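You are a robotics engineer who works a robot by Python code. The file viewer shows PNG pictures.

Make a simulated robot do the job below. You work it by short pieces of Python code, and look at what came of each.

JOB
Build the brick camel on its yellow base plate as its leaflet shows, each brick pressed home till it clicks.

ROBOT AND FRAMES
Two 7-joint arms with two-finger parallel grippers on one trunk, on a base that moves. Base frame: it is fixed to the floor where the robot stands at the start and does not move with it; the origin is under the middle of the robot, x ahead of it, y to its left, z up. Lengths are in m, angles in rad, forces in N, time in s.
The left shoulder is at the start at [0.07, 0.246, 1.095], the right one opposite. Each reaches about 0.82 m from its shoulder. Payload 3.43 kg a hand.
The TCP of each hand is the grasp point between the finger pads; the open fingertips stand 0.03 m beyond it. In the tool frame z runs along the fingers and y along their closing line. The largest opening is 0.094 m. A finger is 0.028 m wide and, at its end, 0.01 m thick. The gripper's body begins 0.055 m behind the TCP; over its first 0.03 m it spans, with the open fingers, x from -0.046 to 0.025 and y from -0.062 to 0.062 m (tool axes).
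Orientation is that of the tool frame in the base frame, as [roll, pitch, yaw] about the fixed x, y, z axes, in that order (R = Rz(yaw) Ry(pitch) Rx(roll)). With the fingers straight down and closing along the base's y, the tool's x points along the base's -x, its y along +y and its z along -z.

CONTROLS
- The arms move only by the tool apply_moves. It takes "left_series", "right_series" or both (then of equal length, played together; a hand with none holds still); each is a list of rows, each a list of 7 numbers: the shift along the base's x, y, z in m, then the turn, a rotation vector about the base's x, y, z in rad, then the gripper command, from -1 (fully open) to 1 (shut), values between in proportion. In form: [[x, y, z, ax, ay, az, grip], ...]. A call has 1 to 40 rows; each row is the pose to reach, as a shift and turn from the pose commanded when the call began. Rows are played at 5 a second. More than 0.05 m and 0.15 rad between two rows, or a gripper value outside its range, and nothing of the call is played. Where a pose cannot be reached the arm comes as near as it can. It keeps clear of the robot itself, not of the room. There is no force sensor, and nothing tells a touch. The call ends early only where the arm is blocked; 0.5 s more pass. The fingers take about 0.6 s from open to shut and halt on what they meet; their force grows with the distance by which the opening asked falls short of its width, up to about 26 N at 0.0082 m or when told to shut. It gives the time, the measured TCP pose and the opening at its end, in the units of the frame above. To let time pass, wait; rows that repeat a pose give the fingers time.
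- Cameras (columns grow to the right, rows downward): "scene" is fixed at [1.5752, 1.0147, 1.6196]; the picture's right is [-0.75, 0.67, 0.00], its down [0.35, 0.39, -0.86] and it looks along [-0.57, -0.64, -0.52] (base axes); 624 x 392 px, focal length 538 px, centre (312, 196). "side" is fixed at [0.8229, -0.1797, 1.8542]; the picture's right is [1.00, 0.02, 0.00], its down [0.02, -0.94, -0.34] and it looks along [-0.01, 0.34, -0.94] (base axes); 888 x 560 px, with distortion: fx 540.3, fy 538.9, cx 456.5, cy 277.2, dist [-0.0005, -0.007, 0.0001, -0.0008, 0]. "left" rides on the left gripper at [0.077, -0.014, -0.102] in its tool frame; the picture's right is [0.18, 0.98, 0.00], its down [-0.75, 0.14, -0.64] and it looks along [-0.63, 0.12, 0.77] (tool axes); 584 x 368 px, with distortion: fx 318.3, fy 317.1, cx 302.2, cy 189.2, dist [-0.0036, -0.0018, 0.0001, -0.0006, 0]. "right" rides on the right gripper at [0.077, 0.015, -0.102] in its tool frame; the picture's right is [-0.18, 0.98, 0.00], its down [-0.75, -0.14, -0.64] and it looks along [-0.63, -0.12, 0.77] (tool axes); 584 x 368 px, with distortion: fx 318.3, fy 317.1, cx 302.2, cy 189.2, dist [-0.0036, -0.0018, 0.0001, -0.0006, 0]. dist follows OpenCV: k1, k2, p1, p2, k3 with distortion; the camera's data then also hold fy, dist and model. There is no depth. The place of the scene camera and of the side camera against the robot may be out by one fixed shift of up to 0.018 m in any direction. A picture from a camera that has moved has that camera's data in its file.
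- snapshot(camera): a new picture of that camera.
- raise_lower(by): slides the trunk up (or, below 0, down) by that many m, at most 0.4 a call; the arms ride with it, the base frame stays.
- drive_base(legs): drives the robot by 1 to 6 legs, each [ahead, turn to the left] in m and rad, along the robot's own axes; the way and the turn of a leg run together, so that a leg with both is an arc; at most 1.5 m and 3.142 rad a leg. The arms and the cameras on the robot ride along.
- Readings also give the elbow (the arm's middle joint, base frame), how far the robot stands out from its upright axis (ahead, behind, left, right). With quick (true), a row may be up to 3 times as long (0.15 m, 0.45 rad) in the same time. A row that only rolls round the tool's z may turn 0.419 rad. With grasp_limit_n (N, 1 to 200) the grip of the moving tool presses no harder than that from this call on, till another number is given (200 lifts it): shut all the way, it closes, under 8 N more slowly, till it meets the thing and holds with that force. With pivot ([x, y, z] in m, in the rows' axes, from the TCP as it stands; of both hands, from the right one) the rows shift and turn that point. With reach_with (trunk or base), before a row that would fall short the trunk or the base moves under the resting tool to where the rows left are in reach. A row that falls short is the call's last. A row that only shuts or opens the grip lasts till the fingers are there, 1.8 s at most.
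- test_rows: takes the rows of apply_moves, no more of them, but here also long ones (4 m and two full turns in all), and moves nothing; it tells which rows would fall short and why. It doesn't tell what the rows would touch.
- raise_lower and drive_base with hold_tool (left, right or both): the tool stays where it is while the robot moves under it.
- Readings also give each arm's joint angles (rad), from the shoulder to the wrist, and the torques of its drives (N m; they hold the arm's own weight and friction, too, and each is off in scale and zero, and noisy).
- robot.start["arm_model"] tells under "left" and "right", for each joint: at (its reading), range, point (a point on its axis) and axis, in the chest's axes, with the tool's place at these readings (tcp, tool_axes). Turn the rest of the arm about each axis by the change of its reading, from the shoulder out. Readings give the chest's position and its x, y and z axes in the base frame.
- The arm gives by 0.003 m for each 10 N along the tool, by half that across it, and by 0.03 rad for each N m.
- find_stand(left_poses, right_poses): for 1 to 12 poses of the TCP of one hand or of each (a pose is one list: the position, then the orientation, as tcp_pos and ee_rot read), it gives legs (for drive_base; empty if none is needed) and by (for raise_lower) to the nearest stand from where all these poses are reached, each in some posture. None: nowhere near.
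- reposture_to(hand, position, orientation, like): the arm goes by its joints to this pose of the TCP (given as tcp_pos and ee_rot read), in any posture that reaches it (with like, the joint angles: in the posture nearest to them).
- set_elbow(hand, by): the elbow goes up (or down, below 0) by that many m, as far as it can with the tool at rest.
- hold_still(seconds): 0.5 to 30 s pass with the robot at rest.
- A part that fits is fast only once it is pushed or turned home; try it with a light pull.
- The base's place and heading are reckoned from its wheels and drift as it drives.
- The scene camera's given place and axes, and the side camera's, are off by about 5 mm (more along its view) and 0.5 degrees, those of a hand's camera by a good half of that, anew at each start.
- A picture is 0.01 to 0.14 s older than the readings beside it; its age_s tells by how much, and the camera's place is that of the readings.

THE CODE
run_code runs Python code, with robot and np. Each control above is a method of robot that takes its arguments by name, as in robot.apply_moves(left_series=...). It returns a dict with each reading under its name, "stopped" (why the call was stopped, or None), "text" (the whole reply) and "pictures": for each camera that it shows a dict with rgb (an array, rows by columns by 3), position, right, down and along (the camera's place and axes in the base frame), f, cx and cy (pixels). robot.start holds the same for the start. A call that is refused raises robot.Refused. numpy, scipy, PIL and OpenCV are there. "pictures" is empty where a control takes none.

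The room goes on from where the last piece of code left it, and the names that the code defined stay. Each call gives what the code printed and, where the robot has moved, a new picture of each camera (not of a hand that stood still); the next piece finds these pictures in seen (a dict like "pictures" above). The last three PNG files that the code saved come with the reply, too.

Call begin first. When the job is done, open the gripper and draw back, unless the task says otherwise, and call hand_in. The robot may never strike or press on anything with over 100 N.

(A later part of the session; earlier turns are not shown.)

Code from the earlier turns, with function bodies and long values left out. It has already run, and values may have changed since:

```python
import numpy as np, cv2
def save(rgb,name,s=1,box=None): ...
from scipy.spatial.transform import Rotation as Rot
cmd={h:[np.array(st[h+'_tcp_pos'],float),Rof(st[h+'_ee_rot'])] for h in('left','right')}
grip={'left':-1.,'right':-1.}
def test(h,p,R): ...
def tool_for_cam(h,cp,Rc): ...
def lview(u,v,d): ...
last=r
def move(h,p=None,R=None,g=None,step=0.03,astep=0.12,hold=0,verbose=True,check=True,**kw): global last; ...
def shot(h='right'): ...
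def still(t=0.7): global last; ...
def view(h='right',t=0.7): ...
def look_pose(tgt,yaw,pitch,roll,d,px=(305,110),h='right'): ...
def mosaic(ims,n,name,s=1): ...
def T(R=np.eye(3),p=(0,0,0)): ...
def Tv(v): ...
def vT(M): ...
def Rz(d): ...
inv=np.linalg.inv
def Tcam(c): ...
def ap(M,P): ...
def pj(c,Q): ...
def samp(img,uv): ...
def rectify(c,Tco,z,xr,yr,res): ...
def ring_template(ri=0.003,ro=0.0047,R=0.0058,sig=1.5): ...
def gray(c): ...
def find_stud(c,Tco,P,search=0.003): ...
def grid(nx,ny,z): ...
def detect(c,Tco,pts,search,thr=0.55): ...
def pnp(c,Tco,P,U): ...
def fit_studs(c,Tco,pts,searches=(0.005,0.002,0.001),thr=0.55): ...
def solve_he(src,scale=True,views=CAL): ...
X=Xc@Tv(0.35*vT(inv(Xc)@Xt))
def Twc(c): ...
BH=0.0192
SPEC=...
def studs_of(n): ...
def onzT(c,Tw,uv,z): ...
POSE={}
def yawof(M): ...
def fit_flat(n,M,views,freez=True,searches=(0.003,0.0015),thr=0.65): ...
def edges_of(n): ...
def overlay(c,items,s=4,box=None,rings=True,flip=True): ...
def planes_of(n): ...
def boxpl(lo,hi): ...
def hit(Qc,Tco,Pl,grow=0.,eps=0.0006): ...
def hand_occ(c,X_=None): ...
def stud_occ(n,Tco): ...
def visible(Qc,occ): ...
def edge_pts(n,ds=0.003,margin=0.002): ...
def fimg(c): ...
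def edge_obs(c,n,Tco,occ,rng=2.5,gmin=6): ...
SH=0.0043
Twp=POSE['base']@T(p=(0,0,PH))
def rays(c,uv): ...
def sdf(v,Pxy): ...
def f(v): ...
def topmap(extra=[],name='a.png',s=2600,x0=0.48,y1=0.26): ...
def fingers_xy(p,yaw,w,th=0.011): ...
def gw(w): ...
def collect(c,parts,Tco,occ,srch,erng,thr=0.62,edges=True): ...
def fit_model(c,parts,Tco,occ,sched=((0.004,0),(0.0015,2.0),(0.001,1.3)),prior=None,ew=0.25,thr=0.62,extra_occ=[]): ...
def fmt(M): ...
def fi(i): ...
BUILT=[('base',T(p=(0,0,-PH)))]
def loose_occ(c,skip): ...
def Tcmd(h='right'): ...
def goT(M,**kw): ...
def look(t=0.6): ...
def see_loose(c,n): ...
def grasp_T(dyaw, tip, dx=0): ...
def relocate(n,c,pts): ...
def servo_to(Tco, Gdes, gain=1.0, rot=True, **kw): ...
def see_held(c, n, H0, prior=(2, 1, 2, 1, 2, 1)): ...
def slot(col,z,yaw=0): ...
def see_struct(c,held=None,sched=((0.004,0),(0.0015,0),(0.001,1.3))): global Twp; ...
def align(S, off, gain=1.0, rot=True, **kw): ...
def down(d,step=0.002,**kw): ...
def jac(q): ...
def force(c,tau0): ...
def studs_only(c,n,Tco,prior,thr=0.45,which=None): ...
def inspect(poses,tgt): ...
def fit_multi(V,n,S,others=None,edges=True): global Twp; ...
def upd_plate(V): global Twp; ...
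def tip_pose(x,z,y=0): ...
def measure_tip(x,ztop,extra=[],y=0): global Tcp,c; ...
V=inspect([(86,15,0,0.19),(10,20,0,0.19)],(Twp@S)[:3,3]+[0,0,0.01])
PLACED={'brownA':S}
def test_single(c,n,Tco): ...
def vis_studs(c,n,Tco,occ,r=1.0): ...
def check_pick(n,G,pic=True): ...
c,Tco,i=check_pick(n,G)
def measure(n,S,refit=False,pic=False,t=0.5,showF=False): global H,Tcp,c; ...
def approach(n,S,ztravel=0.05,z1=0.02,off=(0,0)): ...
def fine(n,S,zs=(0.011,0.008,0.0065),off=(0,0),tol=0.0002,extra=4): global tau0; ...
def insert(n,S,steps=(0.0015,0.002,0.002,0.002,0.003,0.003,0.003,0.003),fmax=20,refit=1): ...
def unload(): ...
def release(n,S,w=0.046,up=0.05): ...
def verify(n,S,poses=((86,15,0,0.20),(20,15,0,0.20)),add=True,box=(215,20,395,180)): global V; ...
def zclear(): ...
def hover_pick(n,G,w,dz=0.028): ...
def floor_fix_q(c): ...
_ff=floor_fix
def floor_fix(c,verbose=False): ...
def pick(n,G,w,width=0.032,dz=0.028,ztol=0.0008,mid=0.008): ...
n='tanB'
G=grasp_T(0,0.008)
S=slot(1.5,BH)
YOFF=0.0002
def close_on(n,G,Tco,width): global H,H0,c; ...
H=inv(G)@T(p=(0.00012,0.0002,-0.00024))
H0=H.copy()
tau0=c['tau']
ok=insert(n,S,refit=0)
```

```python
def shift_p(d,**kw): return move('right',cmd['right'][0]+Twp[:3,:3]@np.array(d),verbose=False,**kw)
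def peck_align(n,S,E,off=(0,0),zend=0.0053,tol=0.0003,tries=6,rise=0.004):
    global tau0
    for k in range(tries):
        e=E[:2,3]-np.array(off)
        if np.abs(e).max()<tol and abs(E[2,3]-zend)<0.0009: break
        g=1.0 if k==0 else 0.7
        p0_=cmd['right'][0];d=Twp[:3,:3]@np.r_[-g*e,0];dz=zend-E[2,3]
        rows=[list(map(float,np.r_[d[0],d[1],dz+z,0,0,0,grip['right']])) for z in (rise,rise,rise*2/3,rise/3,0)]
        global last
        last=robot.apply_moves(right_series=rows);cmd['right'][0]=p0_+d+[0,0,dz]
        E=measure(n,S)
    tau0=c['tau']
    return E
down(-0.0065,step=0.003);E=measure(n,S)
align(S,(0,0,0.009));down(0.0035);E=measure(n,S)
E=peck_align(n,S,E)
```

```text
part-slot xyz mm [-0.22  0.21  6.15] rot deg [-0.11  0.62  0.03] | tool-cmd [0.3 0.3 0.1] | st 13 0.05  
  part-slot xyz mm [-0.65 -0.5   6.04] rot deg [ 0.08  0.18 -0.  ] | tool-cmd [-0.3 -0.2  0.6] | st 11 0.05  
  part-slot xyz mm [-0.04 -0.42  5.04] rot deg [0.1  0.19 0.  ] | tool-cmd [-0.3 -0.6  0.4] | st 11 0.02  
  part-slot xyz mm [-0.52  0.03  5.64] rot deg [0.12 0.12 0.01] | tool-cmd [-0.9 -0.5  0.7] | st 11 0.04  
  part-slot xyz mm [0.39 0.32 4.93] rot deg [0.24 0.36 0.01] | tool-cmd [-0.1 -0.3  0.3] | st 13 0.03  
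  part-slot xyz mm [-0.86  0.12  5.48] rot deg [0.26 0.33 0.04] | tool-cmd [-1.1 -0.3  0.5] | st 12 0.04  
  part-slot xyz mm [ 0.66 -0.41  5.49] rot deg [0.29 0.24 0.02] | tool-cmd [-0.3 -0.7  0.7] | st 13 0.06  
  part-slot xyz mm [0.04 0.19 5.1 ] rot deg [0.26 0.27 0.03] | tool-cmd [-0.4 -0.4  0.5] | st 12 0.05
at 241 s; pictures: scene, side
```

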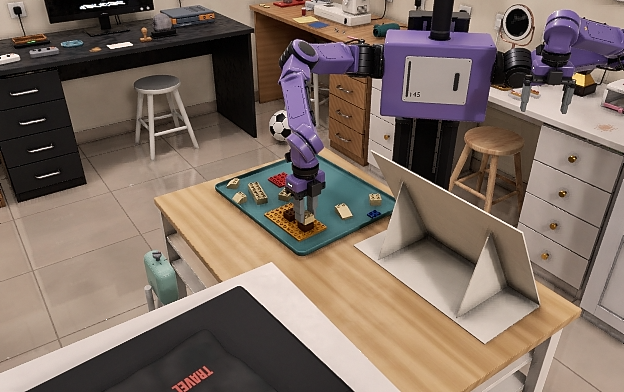

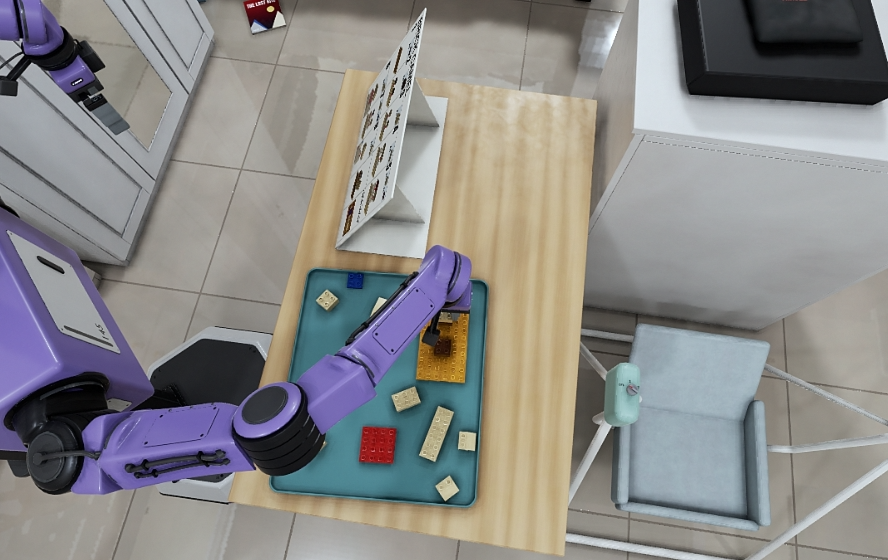

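```python
def mean_align(n,S,off=(0,0),zend=0.0055,tol=0.00032,tries=7,rot_first=False):
    # aim with the mean of the arm's deviations seen so far, and try till one lands near enough
    global tau0,last
    aims=[]
    for k in range(tries):
        E=measure(n,S) if k or True else None
        e=E[:3,3]-np.r_[off,zend]
        if np.abs(e[:2]).max()<tol and -0.0009<e[2]<0.0009: break
        if E[2,3]>0.0047 or not aims: aims.append(cmd['right'][0]-Twp[:3,:3]@e)
        if k==tries-1: break
        a=np.mean(aims[-5:],0);d=a-cmd['right'][0]
        rows=[list(map(float,np.r_[d[0],d[1],d[2]+z,0,0,0,grip['right']])) for z in (0.002,0.001,0)]
        last=robot.apply_moves(right_series=rows);cmd['right'][0]=a
    tau0=c['tau']
    return E
def insert(n,S,fmax=22,ztop=0.0037,dmax=0.028,refit=0,first=0.0028):
    tot=0;zs=[]
    while tot<dmax:
        d=first if tot==0 else (0.002 if tot<0.006 else 0.003)
        down(d,step=0.0015);tot+=d
        E=measure(n,S,refit=refit,showF=True);F=force(c,tau0)[2];zs.append(E[2,3])
        if E[2,3]>ztop and tot>0.0045: print('on top of the studs');return False
        if F>fmax: break
    return E[2,3]<0.001
def seat(n,S,tries=4,fmax=22,off=(0,0),**kw):
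    for k in range(tries):
        mean_align(n,S,off=off)
        p=cmd['right'][0].copy()
        if insert(n,S,fmax=fmax,**kw): return True
        if measure(n,S)[2,3]<0.0037: return False
        move('right',p+[0,0,0.0008],step=0.003,verbose=False)
    return False
ok=seat(n,S);print(ok)
```

```text
part-slot xyz mm [-0.01  0.21  5.13] rot deg [0.16 0.21 0.01] | tool-cmd [-0.5 -0.3  0.5] | st 12 0.04  
  part-slot xyz mm [-0.16  0.03  3.42] rot deg [ 0.19  0.18 -0.03] | tool-cmd [-0.7 -0.5  1.6] | st 11 0.05 F [1.1 0.8 0.6] 
  part-slot xyz mm [-0.11  0.05  2.97] rot deg [-0.07  0.21 -0.04] | tool-cmd [-0.6 -0.3  3.2] | st 11 0.05 F [1.5 0.6 4.6] 
  part-slot xyz mm [-0.08  0.05  2.79] rot deg [-0.11  0.25 -0.05] | tool-cmd [-0.6 -0.3  5. ] | st 11 0.05 F [ 0.6 -0.9  7.5] 
  part-slot xyz mm [-0.06 -0.01 -0.02] rot deg [-0.02  0.44 -0.03] | tool-cmd [-0.4 -0.4  5.2] | st 12 0.09 F [ 0.9 -0.6  8.3] 
  part-slot xyz mm [-0.05 -0.03 -0.09] rot deg [ 0.06  0.24 -0.01] | tool-cmd [-0.5 -0.5  8.1] | st 11 0.04 F [ 1.3 -1.2 14.3] 
  part-slot xyz mm [-0.05 -0.   -0.12] rot deg [-0.02 -0.04 -0.03] | tool-cmd [-0.7 -0.4 11.1] | st 11 0.04 F [ 1.8 -2.2 19.7] 
  part-slot xyz mm [-0.04 -0.03 -0.25] rot deg [-0.32 -0.11 -0.07] | tool-cmd [-0.8 -0.2 14. ] | st 12 0.06 F [ 2.7 -2.2 25.1] 
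True
at 249 s; pictures: scene, right, left, side
```

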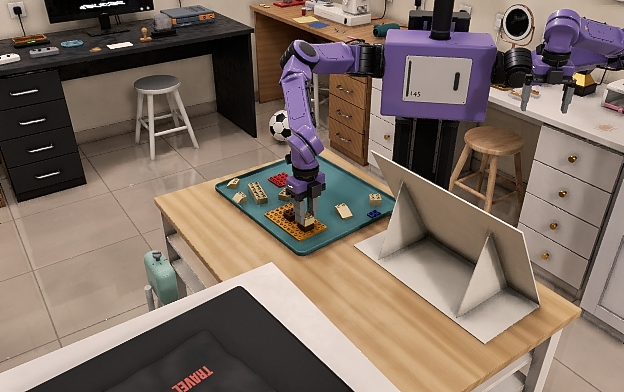

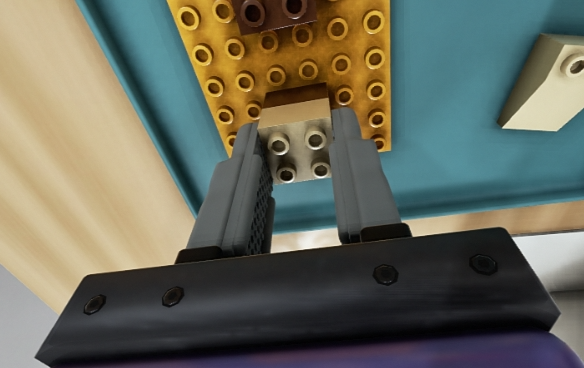

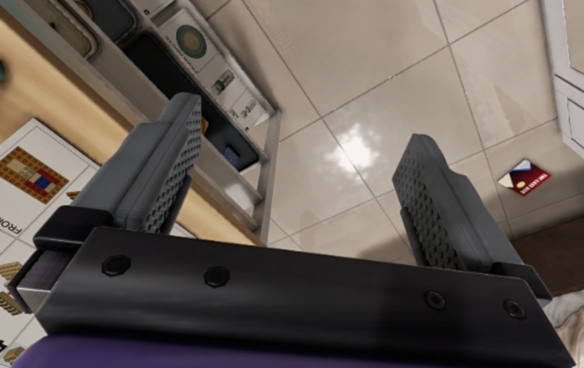

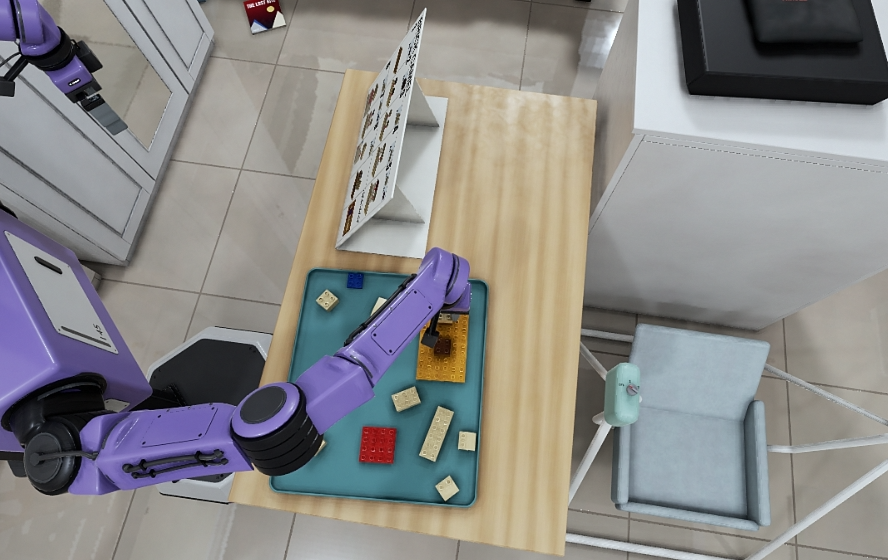

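```python
release(n,S);M=verify(n,S)
import shutil;shutil.copy('a.png','c.png')
n='tanA';G=grasp_T(0,0.008)
pick(n,G,0.048)
S=slot(5.5,BH)
E=approach(n,S);align(S,(0,0,0.009),step=0.005);E=measure(n,S,pic='b.png')
```

```text
tanB vs slot xyz mm [ 0.14 -0.13 -0.21] rot deg [ 0.03 -0.06  0.  ] studs [4, 4]
plate [0.8005 0.0699 0.7905] 86.3769697014478
   floor fix dz 0.43
   tanA moved xyz mm [-1.42 -0.63  0.  ] rot deg [ 0.   -0.    0.21] scores [0.91 0.94 0.85 0.89] res 0.04
   tool vs grasp xyz mm [ 0.54  0.18 28.01] rot deg [-0.04 -0.04 -0.22]
   floor fix dz 0.01
   tanA moved xyz mm [0.1  0.16 0.  ] rot deg [ 0.   -0.   -0.07] scores [0.91 0.92 0.86 0.86] res 0.04
   tool vs grasp xyz mm [ 0.07 -0.07  8.06] rot deg [ 0.04 -0.08 -0.18]
   floor fix dz 0.45
   tanA moved xyz mm [ 0.08  0.08 -0.  ] rot deg [ 0.   -0.   -0.04] scores [0.9  0.91 0.82 0.85] res 0.07
   tool vs grasp xyz mm [0.34 0.02 0.1 ] rot deg [ 0.05 -0.   -0.13]
  closed w 0.0306 H xyz mm [-0.34  0.2  -0.1 ] rot deg [0. 0. 0.] | seen xyz mm [-0.19  0.28 -0.09] rot deg [ 0.01 -0.24  0.05] [0.81 0.64 0.71 0.8 ] res 0.20
  lifted w 0.0306 xyz mm [-0.22  0.3  -0.09] rot deg [ 0.   -0.19  0.09] [0.8  0.65 0.71 0.78] res 0.18
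  part-slot xyz mm [-0.63  0.45 19.31] rot deg [-0.01 -0.16 -0.02] | tool-cmd [-0.7  0.5 -0.7] | st 16 0.05   held xyz mm [ 0.35  0.01 -0.19] rot deg [-0.   -0.34  0.06]
  part-slot xyz mm [ 0.38 -0.13  9.61] rot deg [ 0.03 -0.27 -0.01] | tool-cmd [-0.5  0.3 -0.1] | st 14 0.06
at 275 s; pictures: scene, right, left, side, c.png, a.png, b.png
```

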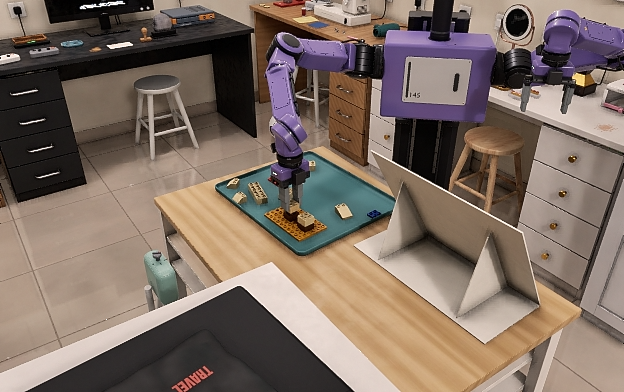

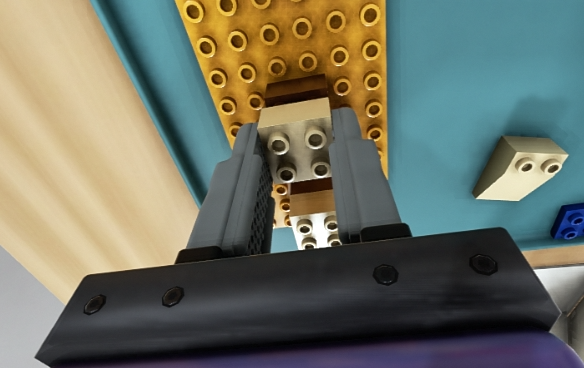

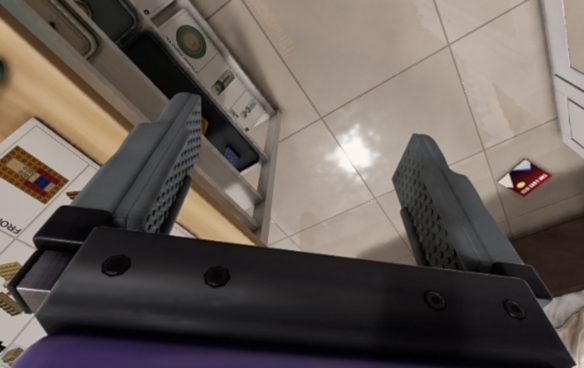

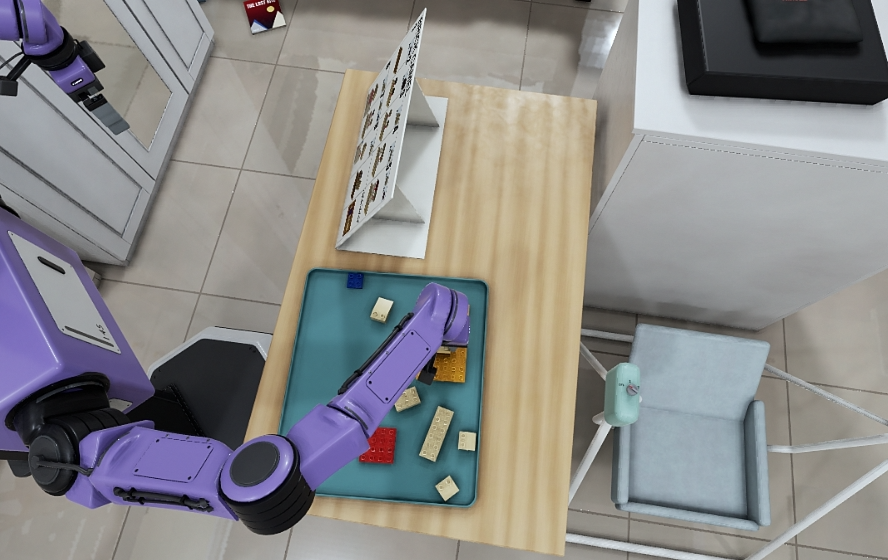

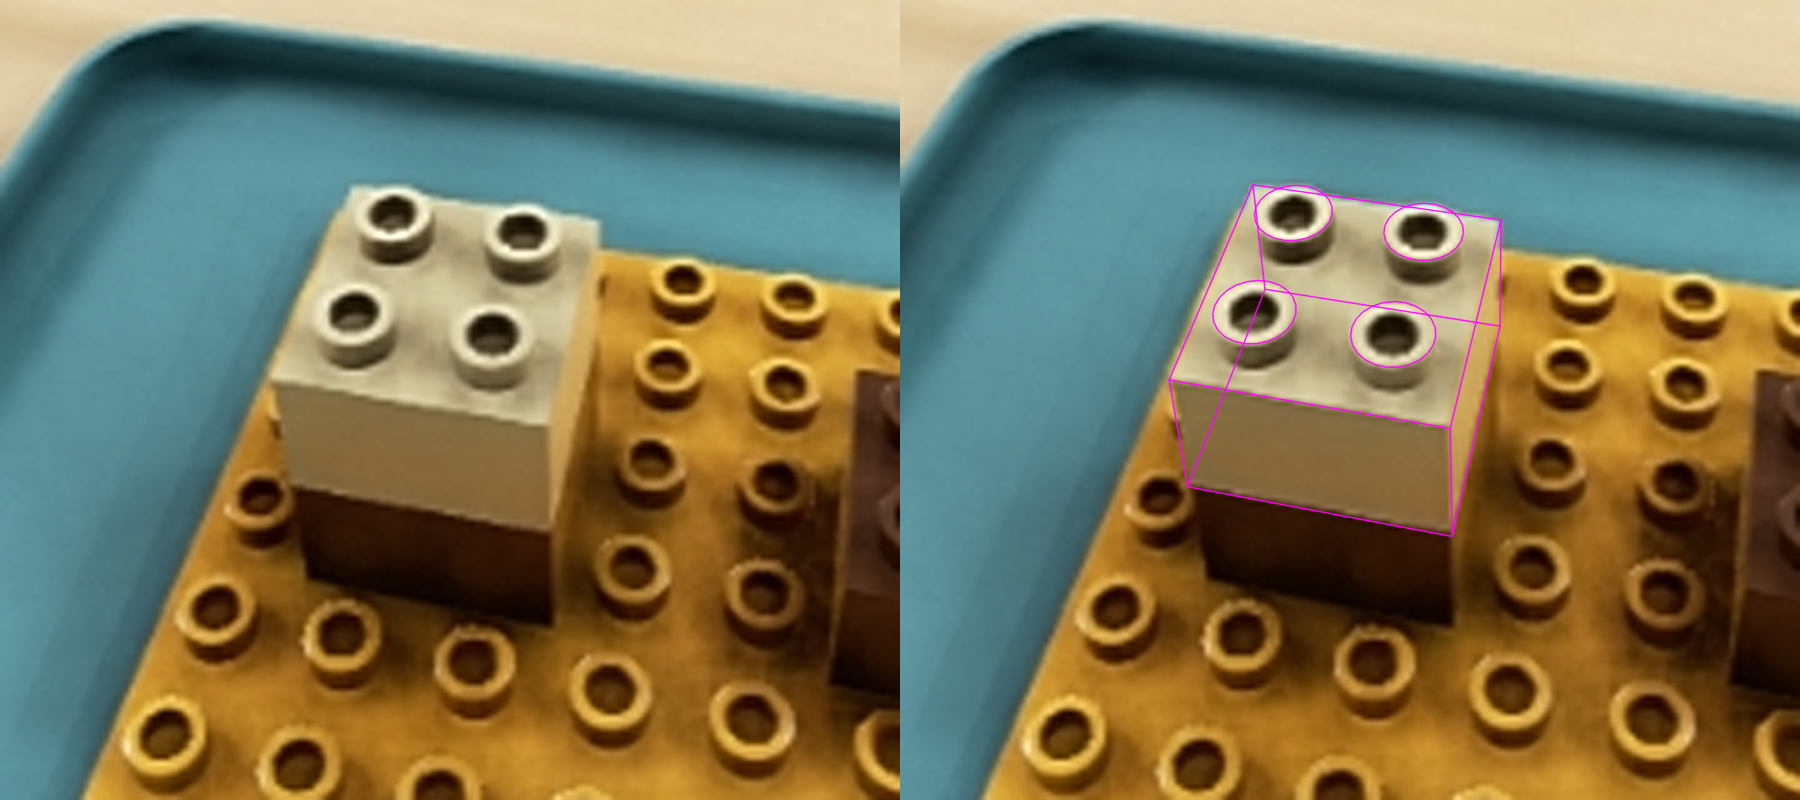

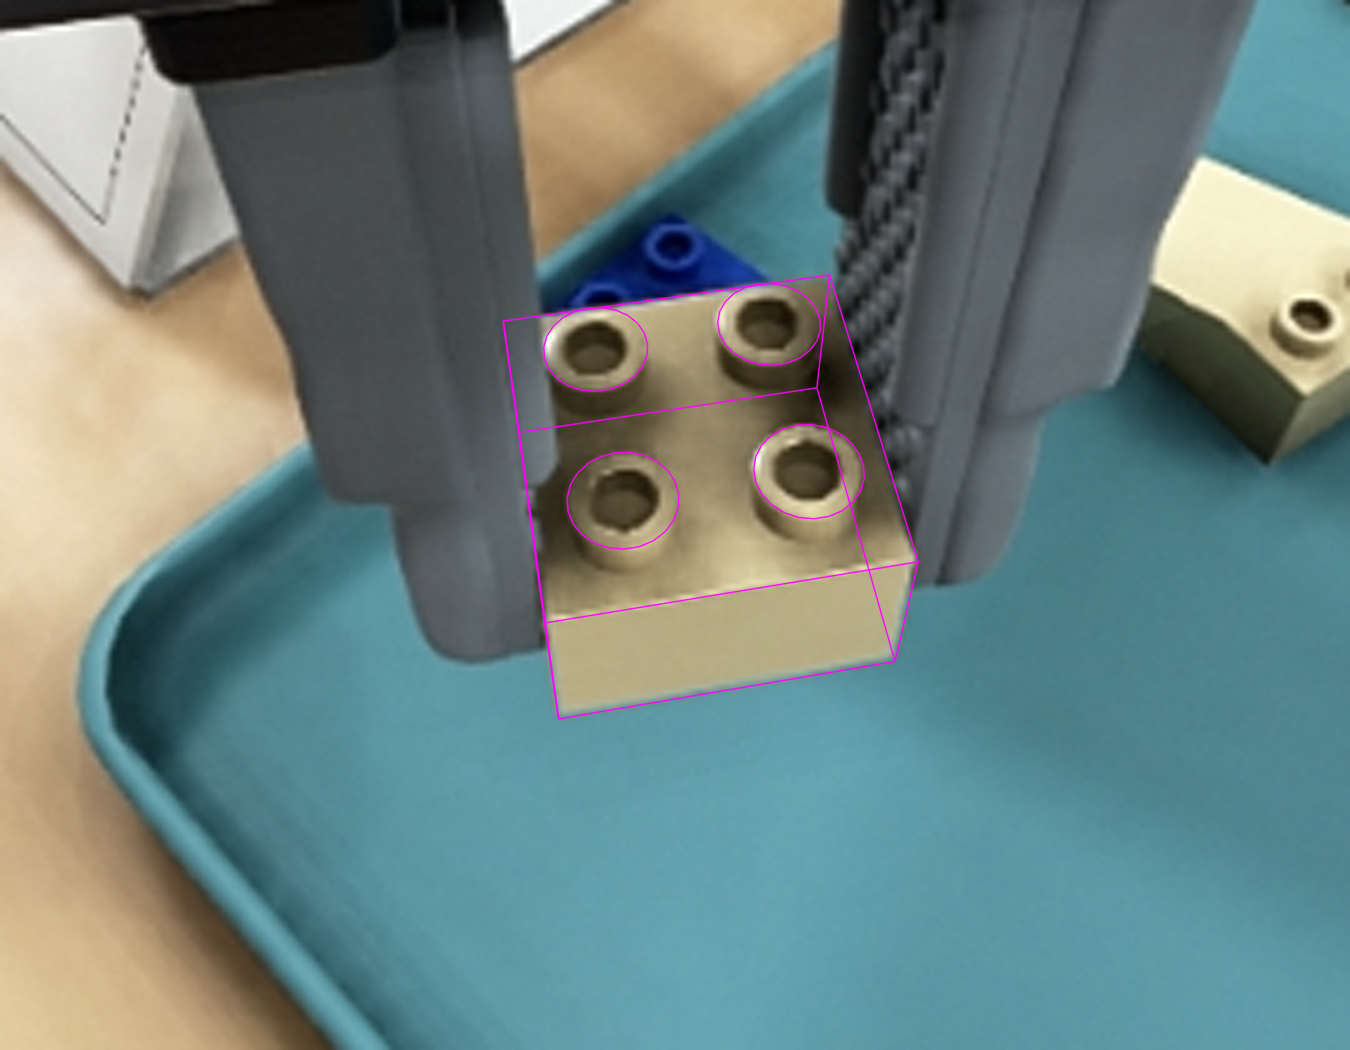

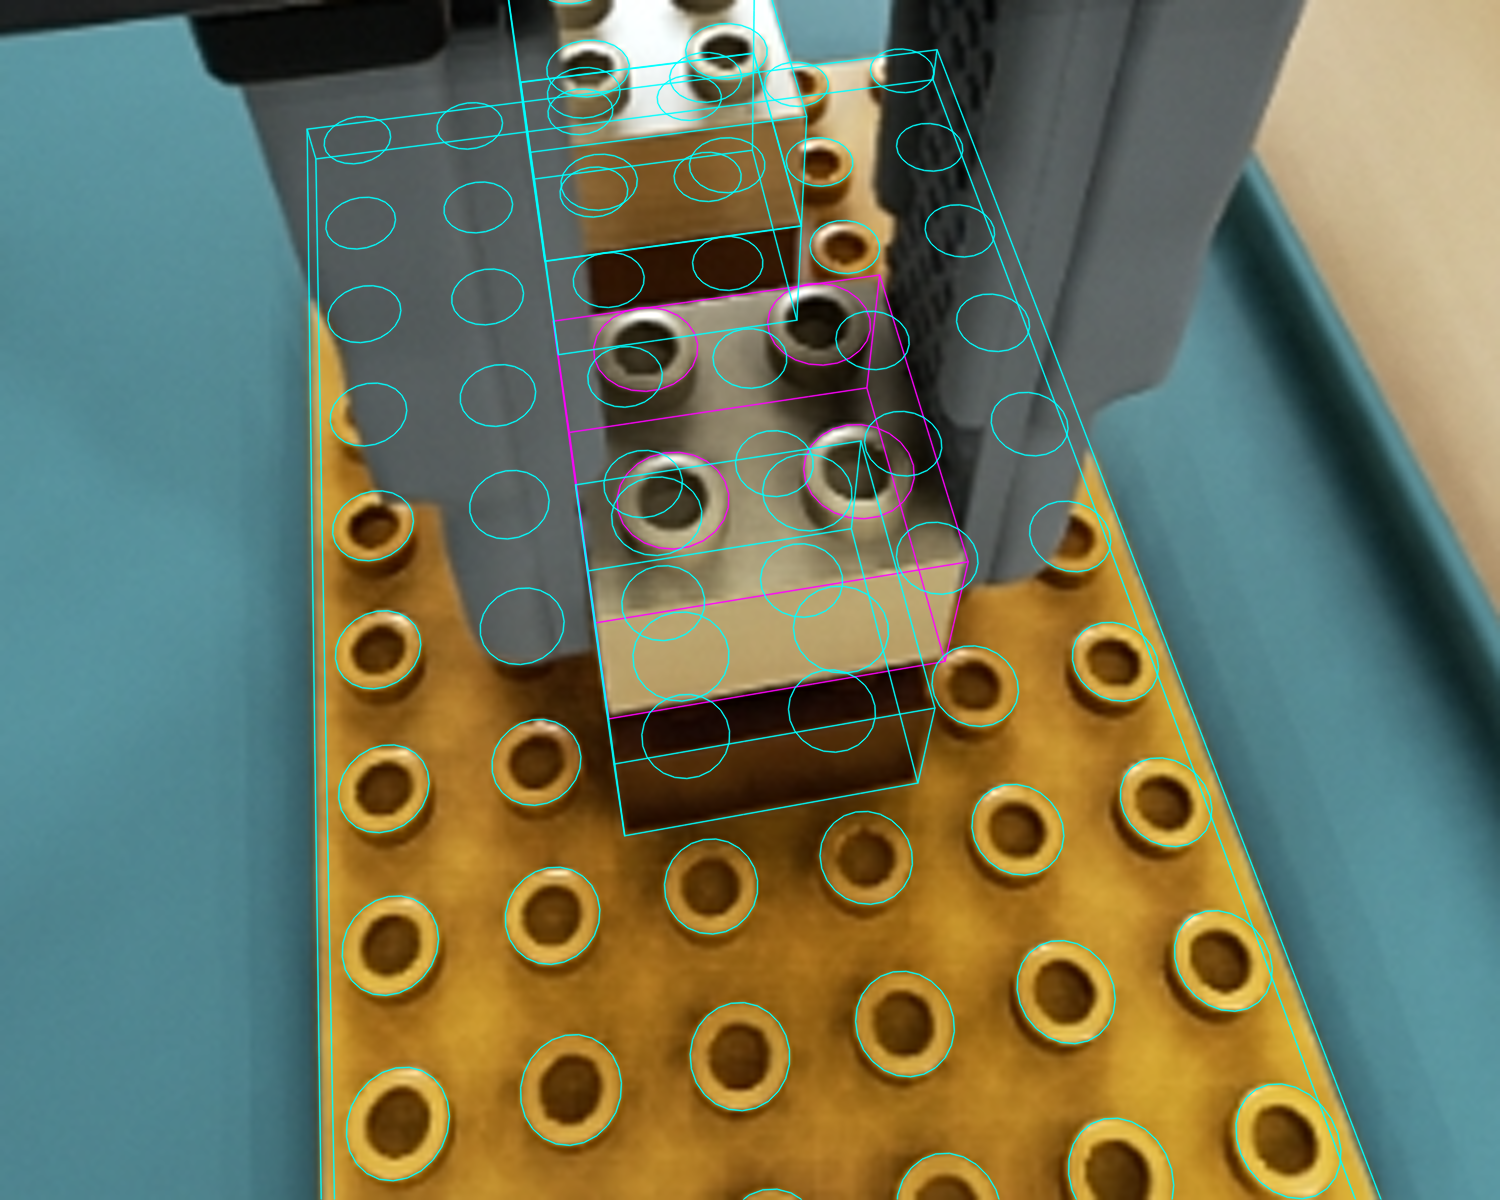

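```python
ok=seat(n,S);print(ok)
if ok:
    release(n,S);M=verify(n,S)
```

```text
part-slot xyz mm [ 0.37 -0.16  9.65] rot deg [-0.01 -0.23 -0.04] | tool-cmd [-0.5  0.3 -0. ] | st 14 0.05  
  part-slot xyz mm [-0.41  0.31  5.02] rot deg [-0.04 -0.16 -0.03] | tool-cmd [-0.9  0.6 -0.5] | st 15 0.06  
  part-slot xyz mm [-0.32  0.2   5.77] rot deg [-0.02 -0.15 -0.03] | tool-cmd [-1.   0.7 -0. ] | st 15 0.05  
  part-slot xyz mm [ 0.81 -0.8   5.42] rot deg [-0.04 -0.17 -0.04] | tool-cmd [ 0.  -0.2 -0.3] | st 14 0.03  
  part-slot xyz mm [-0.63  0.15  6.33] rot deg [-0.05 -0.25 -0.04] | tool-cmd [-1.2  0.5  0.6] | st 15 0.06  
  part-slot xyz mm [-0.52  0.02  5.89] rot deg [-0.03 -0.23 -0.03] | tool-cmd [-1.2  0.4  0.3] | st 15 0.05  
  part-slot xyz mm [ 0.03 -0.71  4.88] rot deg [ 0.03 -0.32  0.  ] | tool-cmd [-0.9 -0.4 -0.6] | st 16 0.05  
  part-slot xyz mm [-0.11  0.01  3.31] rot deg [-0.08 -0.33 -0.1 ] | tool-cmd [-1.1  0.4  0.6] | st 13 0.06 F [-0.4 -0.3  2.6] 
  part-slot xyz mm [-0.09  0.01  3.16] rot deg [-0.07 -0.25 -0.08] | tool-cmd [-1.   0.4  2.5] | st 13 0.06 F [-1.2 -1.4  4.7] 
  part-slot xyz mm [-0.08  0.02  2.87] rot deg [-0.21 -0.31 -0.07] | tool-cmd [-1.   0.5  4.2] | st 13 0.06 F [ 0.6 -0.9  7.3] 
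  part-slot xyz mm [-0.06 -0.02 -0.09] rot deg [-0.12 -0.32 -0.1 ] | tool-cmd [-1.   0.4  4.2] | st 13 0.05 F [-0.9 -0.1  8.7] 
  part-slot xyz mm [-0.06 -0.   -0.11] rot deg [-0.14 -0.29 -0.08] | tool-cmd [-1.   0.5  7.2] | st 13 0.06 F [ 1.2  1.3 12.8] 
  part-slot xyz mm [-0.07 -0.   -0.13] rot deg [-0.2  -0.25 -0.07] | tool-cmd [-1.   0.5 10.2] | st 13 0.05 F [-0.4 -1.1 19. ] 
  part-slot xyz mm [-0.04 -0.05 -0.26] rot deg [-0.53 -0.18 -0.08] | tool-cmd [-0.9  0.7 13.1] | st 13 0.04 F [ 3.3 -1.  23.1] 
True
tanA vs slot xyz mm [-0.01 -0.2  -0.3 ] rot deg [-0.05  0.04 -0.08] studs [4, 4]
plate [0.8006 0.0714 0.7905] 86.47938793712325
at 299 s; pictures: scene, right, side, a.png
```

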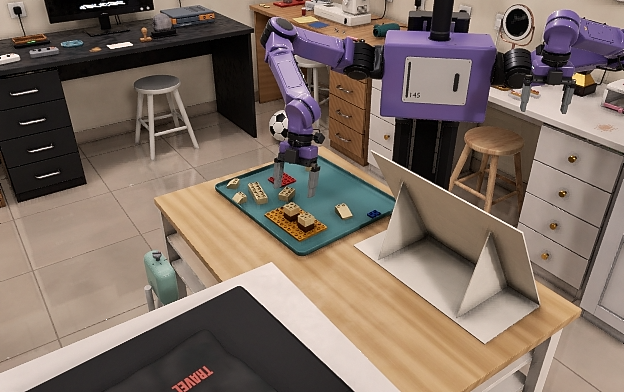

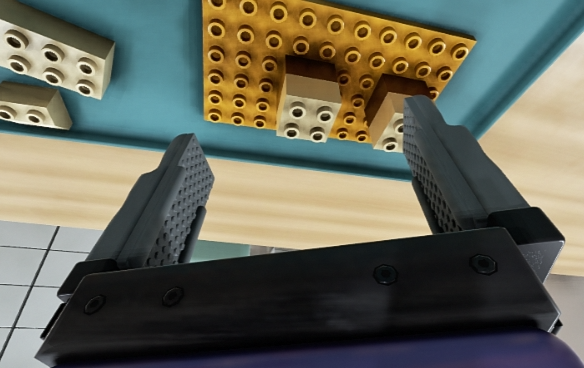

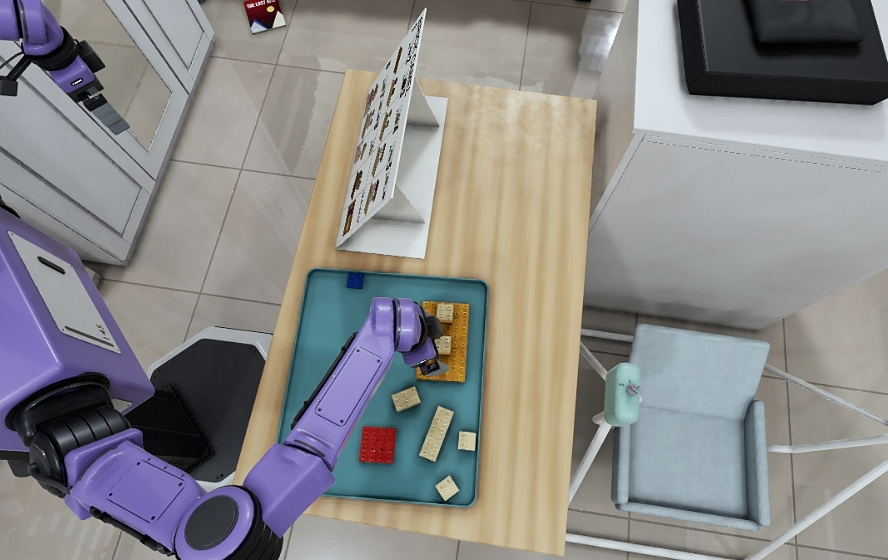

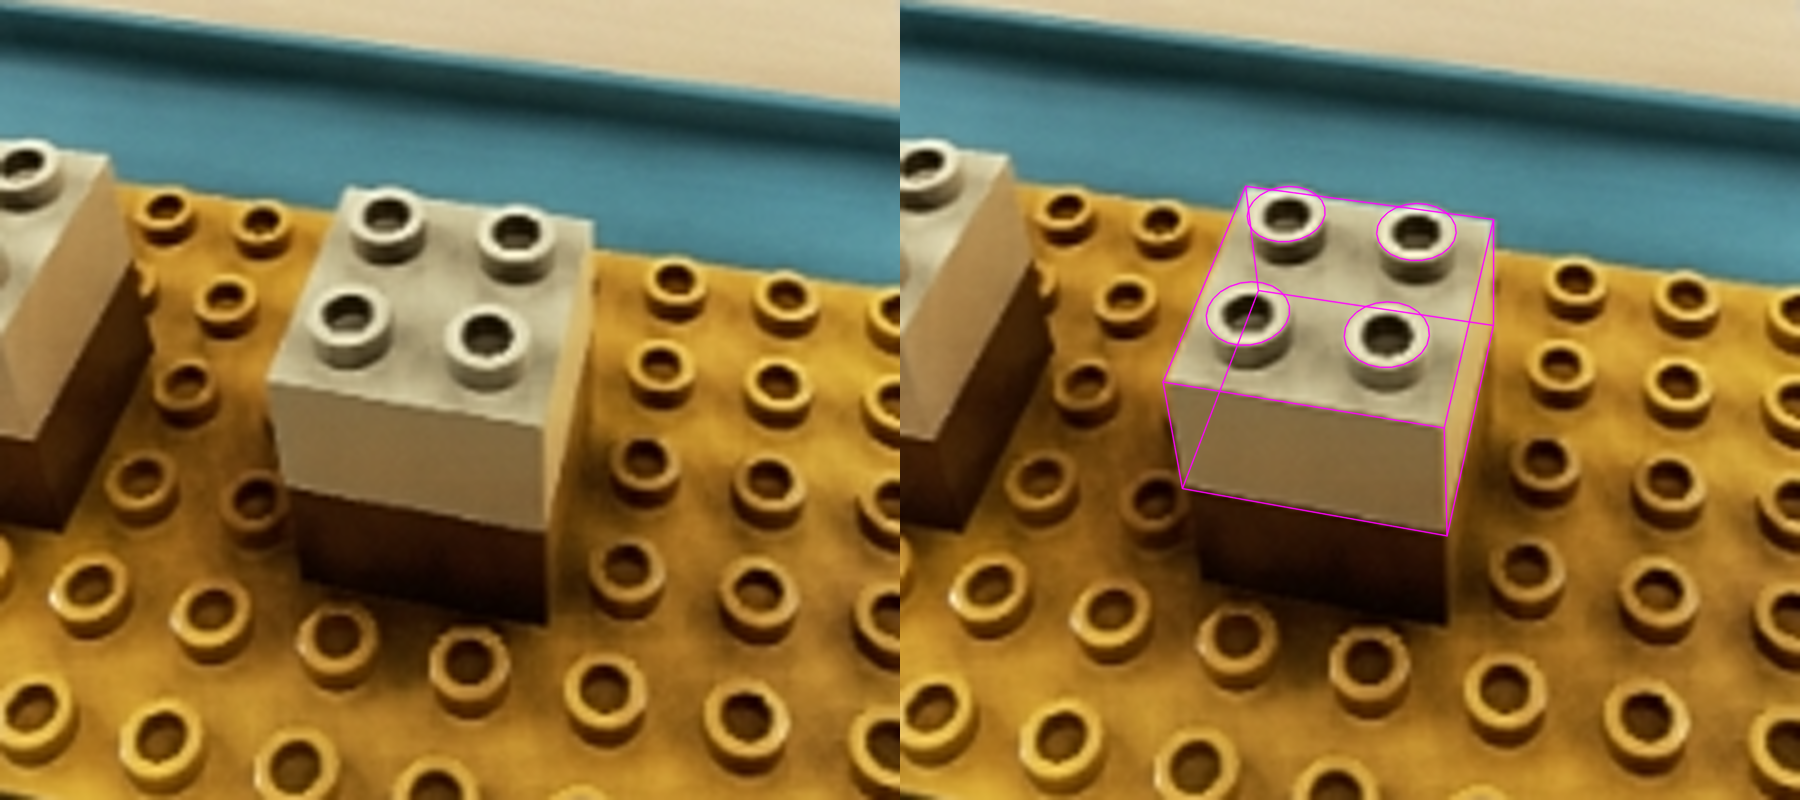

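```python
n='b26';G=grasp_T(0,0.008)
pick(n,G,0.043)
S=slot(3.5,2*BH)
E=approach(n,S);align(S,(0,0,0.011),step=0.005);E=measure(n,S,refit=1,pic='b.png')
```

```text
floor fix dz 0.23
   b26 moved xyz mm [ 0.18 -0.04 -0.  ] rot deg [-0.   -0.    0.08] scores [0.91 0.94 0.88 0.91] res 0.05
   tool vs grasp xyz mm [-0.58 -0.26 28.01] rot deg [-0.06 -0.18 -0.01]
   floor fix dz -0.06
   b26 moved xyz mm [-0.06 -0.38 -0.  ] rot deg [-0.    0.   -0.06] scores [0.88 0.92 0.87 0.91] res 0.04
   tool vs grasp xyz mm [0.68 0.98 8.2 ] rot deg [-0.01 -0.13 -0.01]
   floor fix dz 0.23
   b26 moved xyz mm [-0.03  0.54 -0.01] rot deg [-0.   -0.    0.03] scores [0.89 0.9  0.88 0.91] res 0.06
   tool vs grasp xyz mm [ 0.23 -1.08  0.3 ] rot deg [-0.04 -0.13 -0.02]
  closed w 0.0306 H xyz mm [-0.23  0.2  -0.3 ] rot deg [0.   0.13 0.  ] | seen xyz mm [-0.06  0.17 -0.22] rot deg [ 0.03 -0.46  0.09] [0.89 0.9  0.87 0.89] res 0.08
  lifted w 0.0306 xyz mm [-0.1   0.17 -0.18] rot deg [ 0.02 -0.43  0.08] [0.89 0.91 0.87 0.9 ] res 0.09
  part-slot xyz mm [-0.19 -0.32 19.92] rot deg [ 0.25  0.18 -0.12] | tool-cmd [-0.1 -0.5 -0.1] | st 7 0.02   held xyz mm [-0.13  0.    0.33] rot deg [ 0.02 -0.41  0.04]
  part-slot xyz mm [ 0.07  0.83 10.91] rot deg [-0.19 -0.18 -0.14] | tool-cmd [-0.1  0.5 -0.2] | st 7 0.03   held xyz mm [-0.17  0.    0.35] rot deg [ 0.02 -0.35  0.04]
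at 317 s; pictures: scene, right, side, a.png, b.png
```

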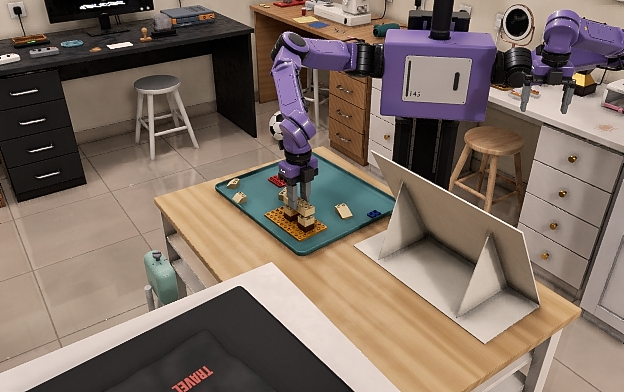

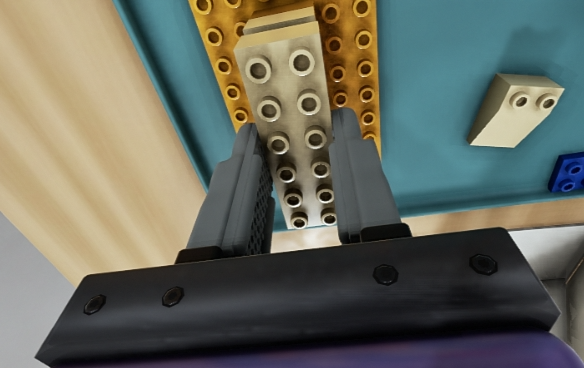

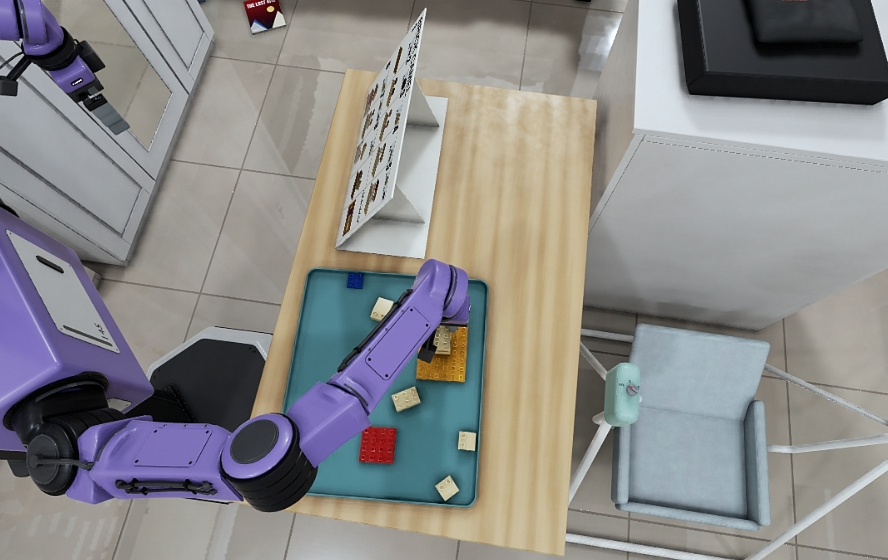

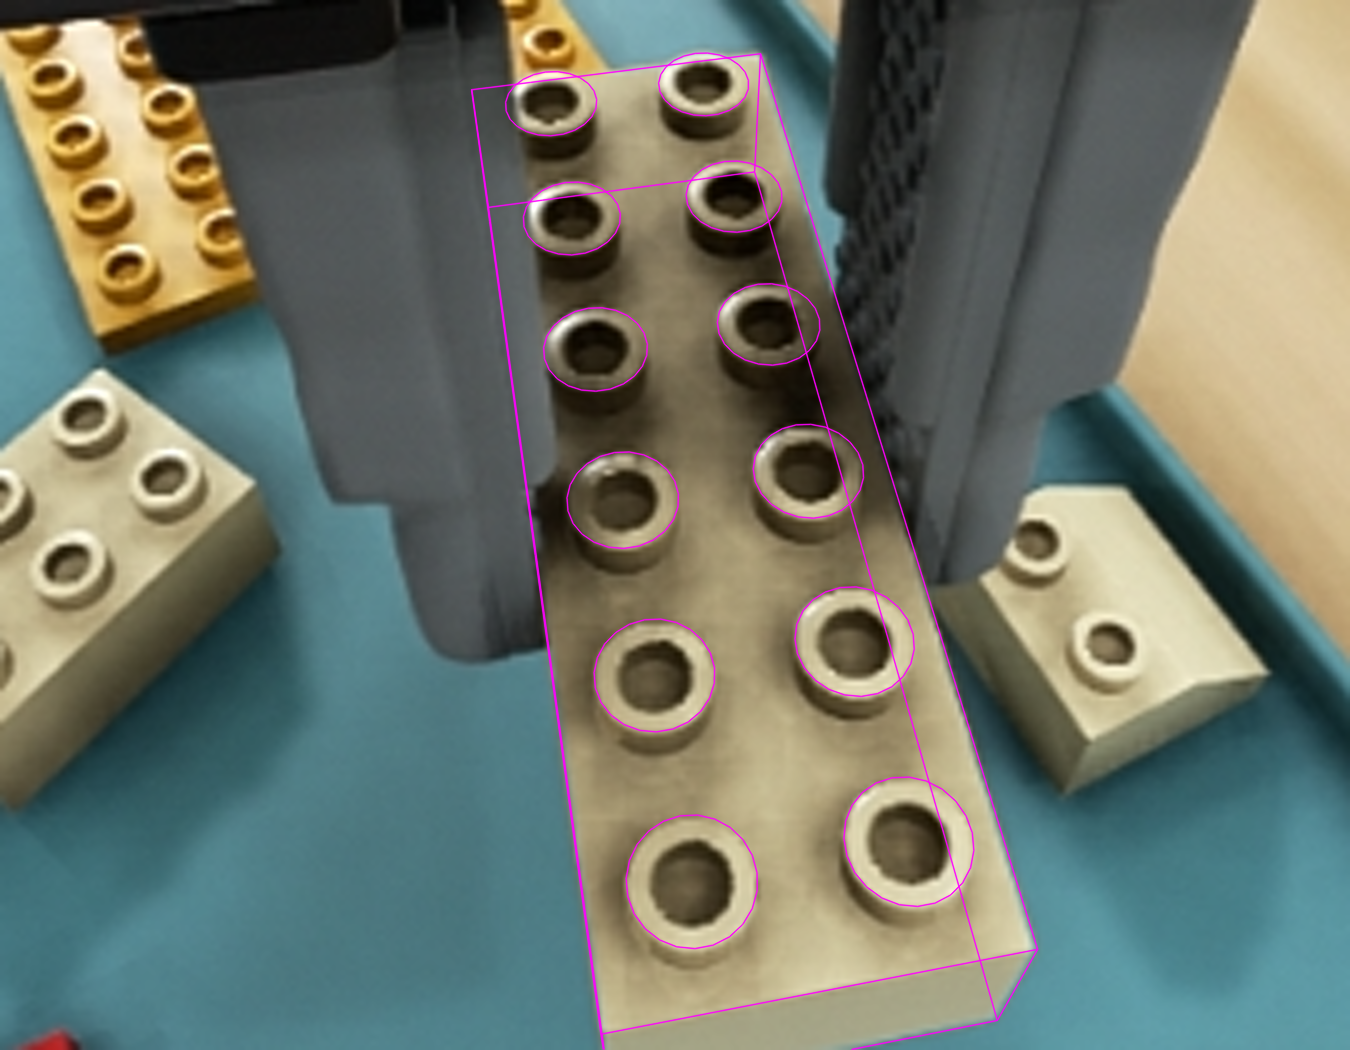

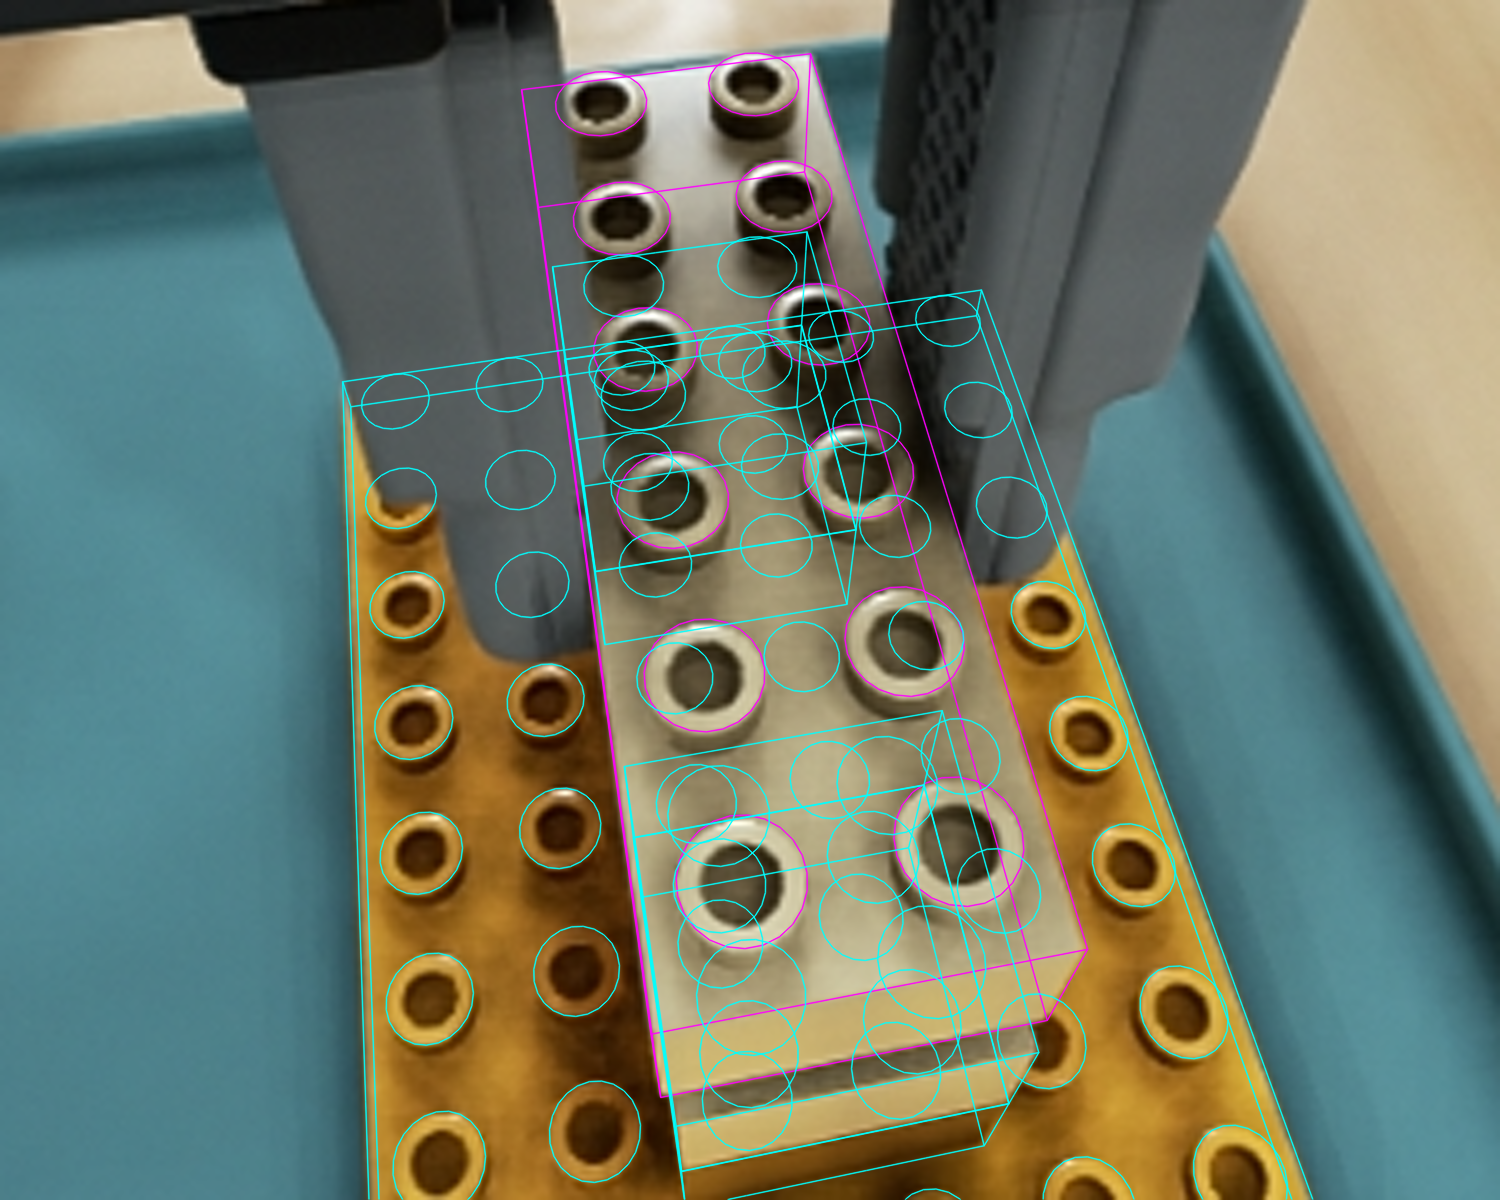

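```python
occ=hand_occ(c)+[(inv(X)@H,planes_of(n))]+stud_occ(n,inv(X)@H)+[(Tcp@M,planes_of(m)) for m,M in BUILT[1:]]
Tb=Tcp@BUILT[0][1]
w1=vis_studs(c,'base',Tb,occ);w2=vis_studs(c,'base',Tb,occ,0.8);print(w1,w2)
for k in w2:
    f=find_stud(c,Tb,studs_of('base')[k],0.001)
    print(k,None if f is None else (np.round(f[0]-pj(c,ap(Tb,studs_of('base')[k])),2),round(f[1],2)))
```

```text
[ 0  1  2  3  4  5  6  7  8  9 10 11 12 13 14 15 16 17 18 22 23 24 28 29 30 34 35] [ 0  1  2  3  4  5  6  7  8  9 10 11 12 13 14 15 16 17 18 22 23 24 28 29 30 34 35]
0 None
1 None
2 None
3 None
4 None
5 None
6 None
7 None
8 None
9 None
10 None
11 None
12 None
13 None
14 None
15 None
16 None
17 None
18 (array([-0.02,  0.06]), 0.86)
22 None
23 None
24 (array([ 0.08, -0.02]), 0.88)
28 (array([ 0.04, -0.13]), 0.81)
29 (array([-0.02,  0.02]), 0.9)
30 (array([-0.07, -0.01]), 0.87)
34 (array([-0.04,  0.01]), 0.83)
35 (array([0.02, 0.04]), 0.9)
at 317 s; pictures: none, as the robot has not moved
```

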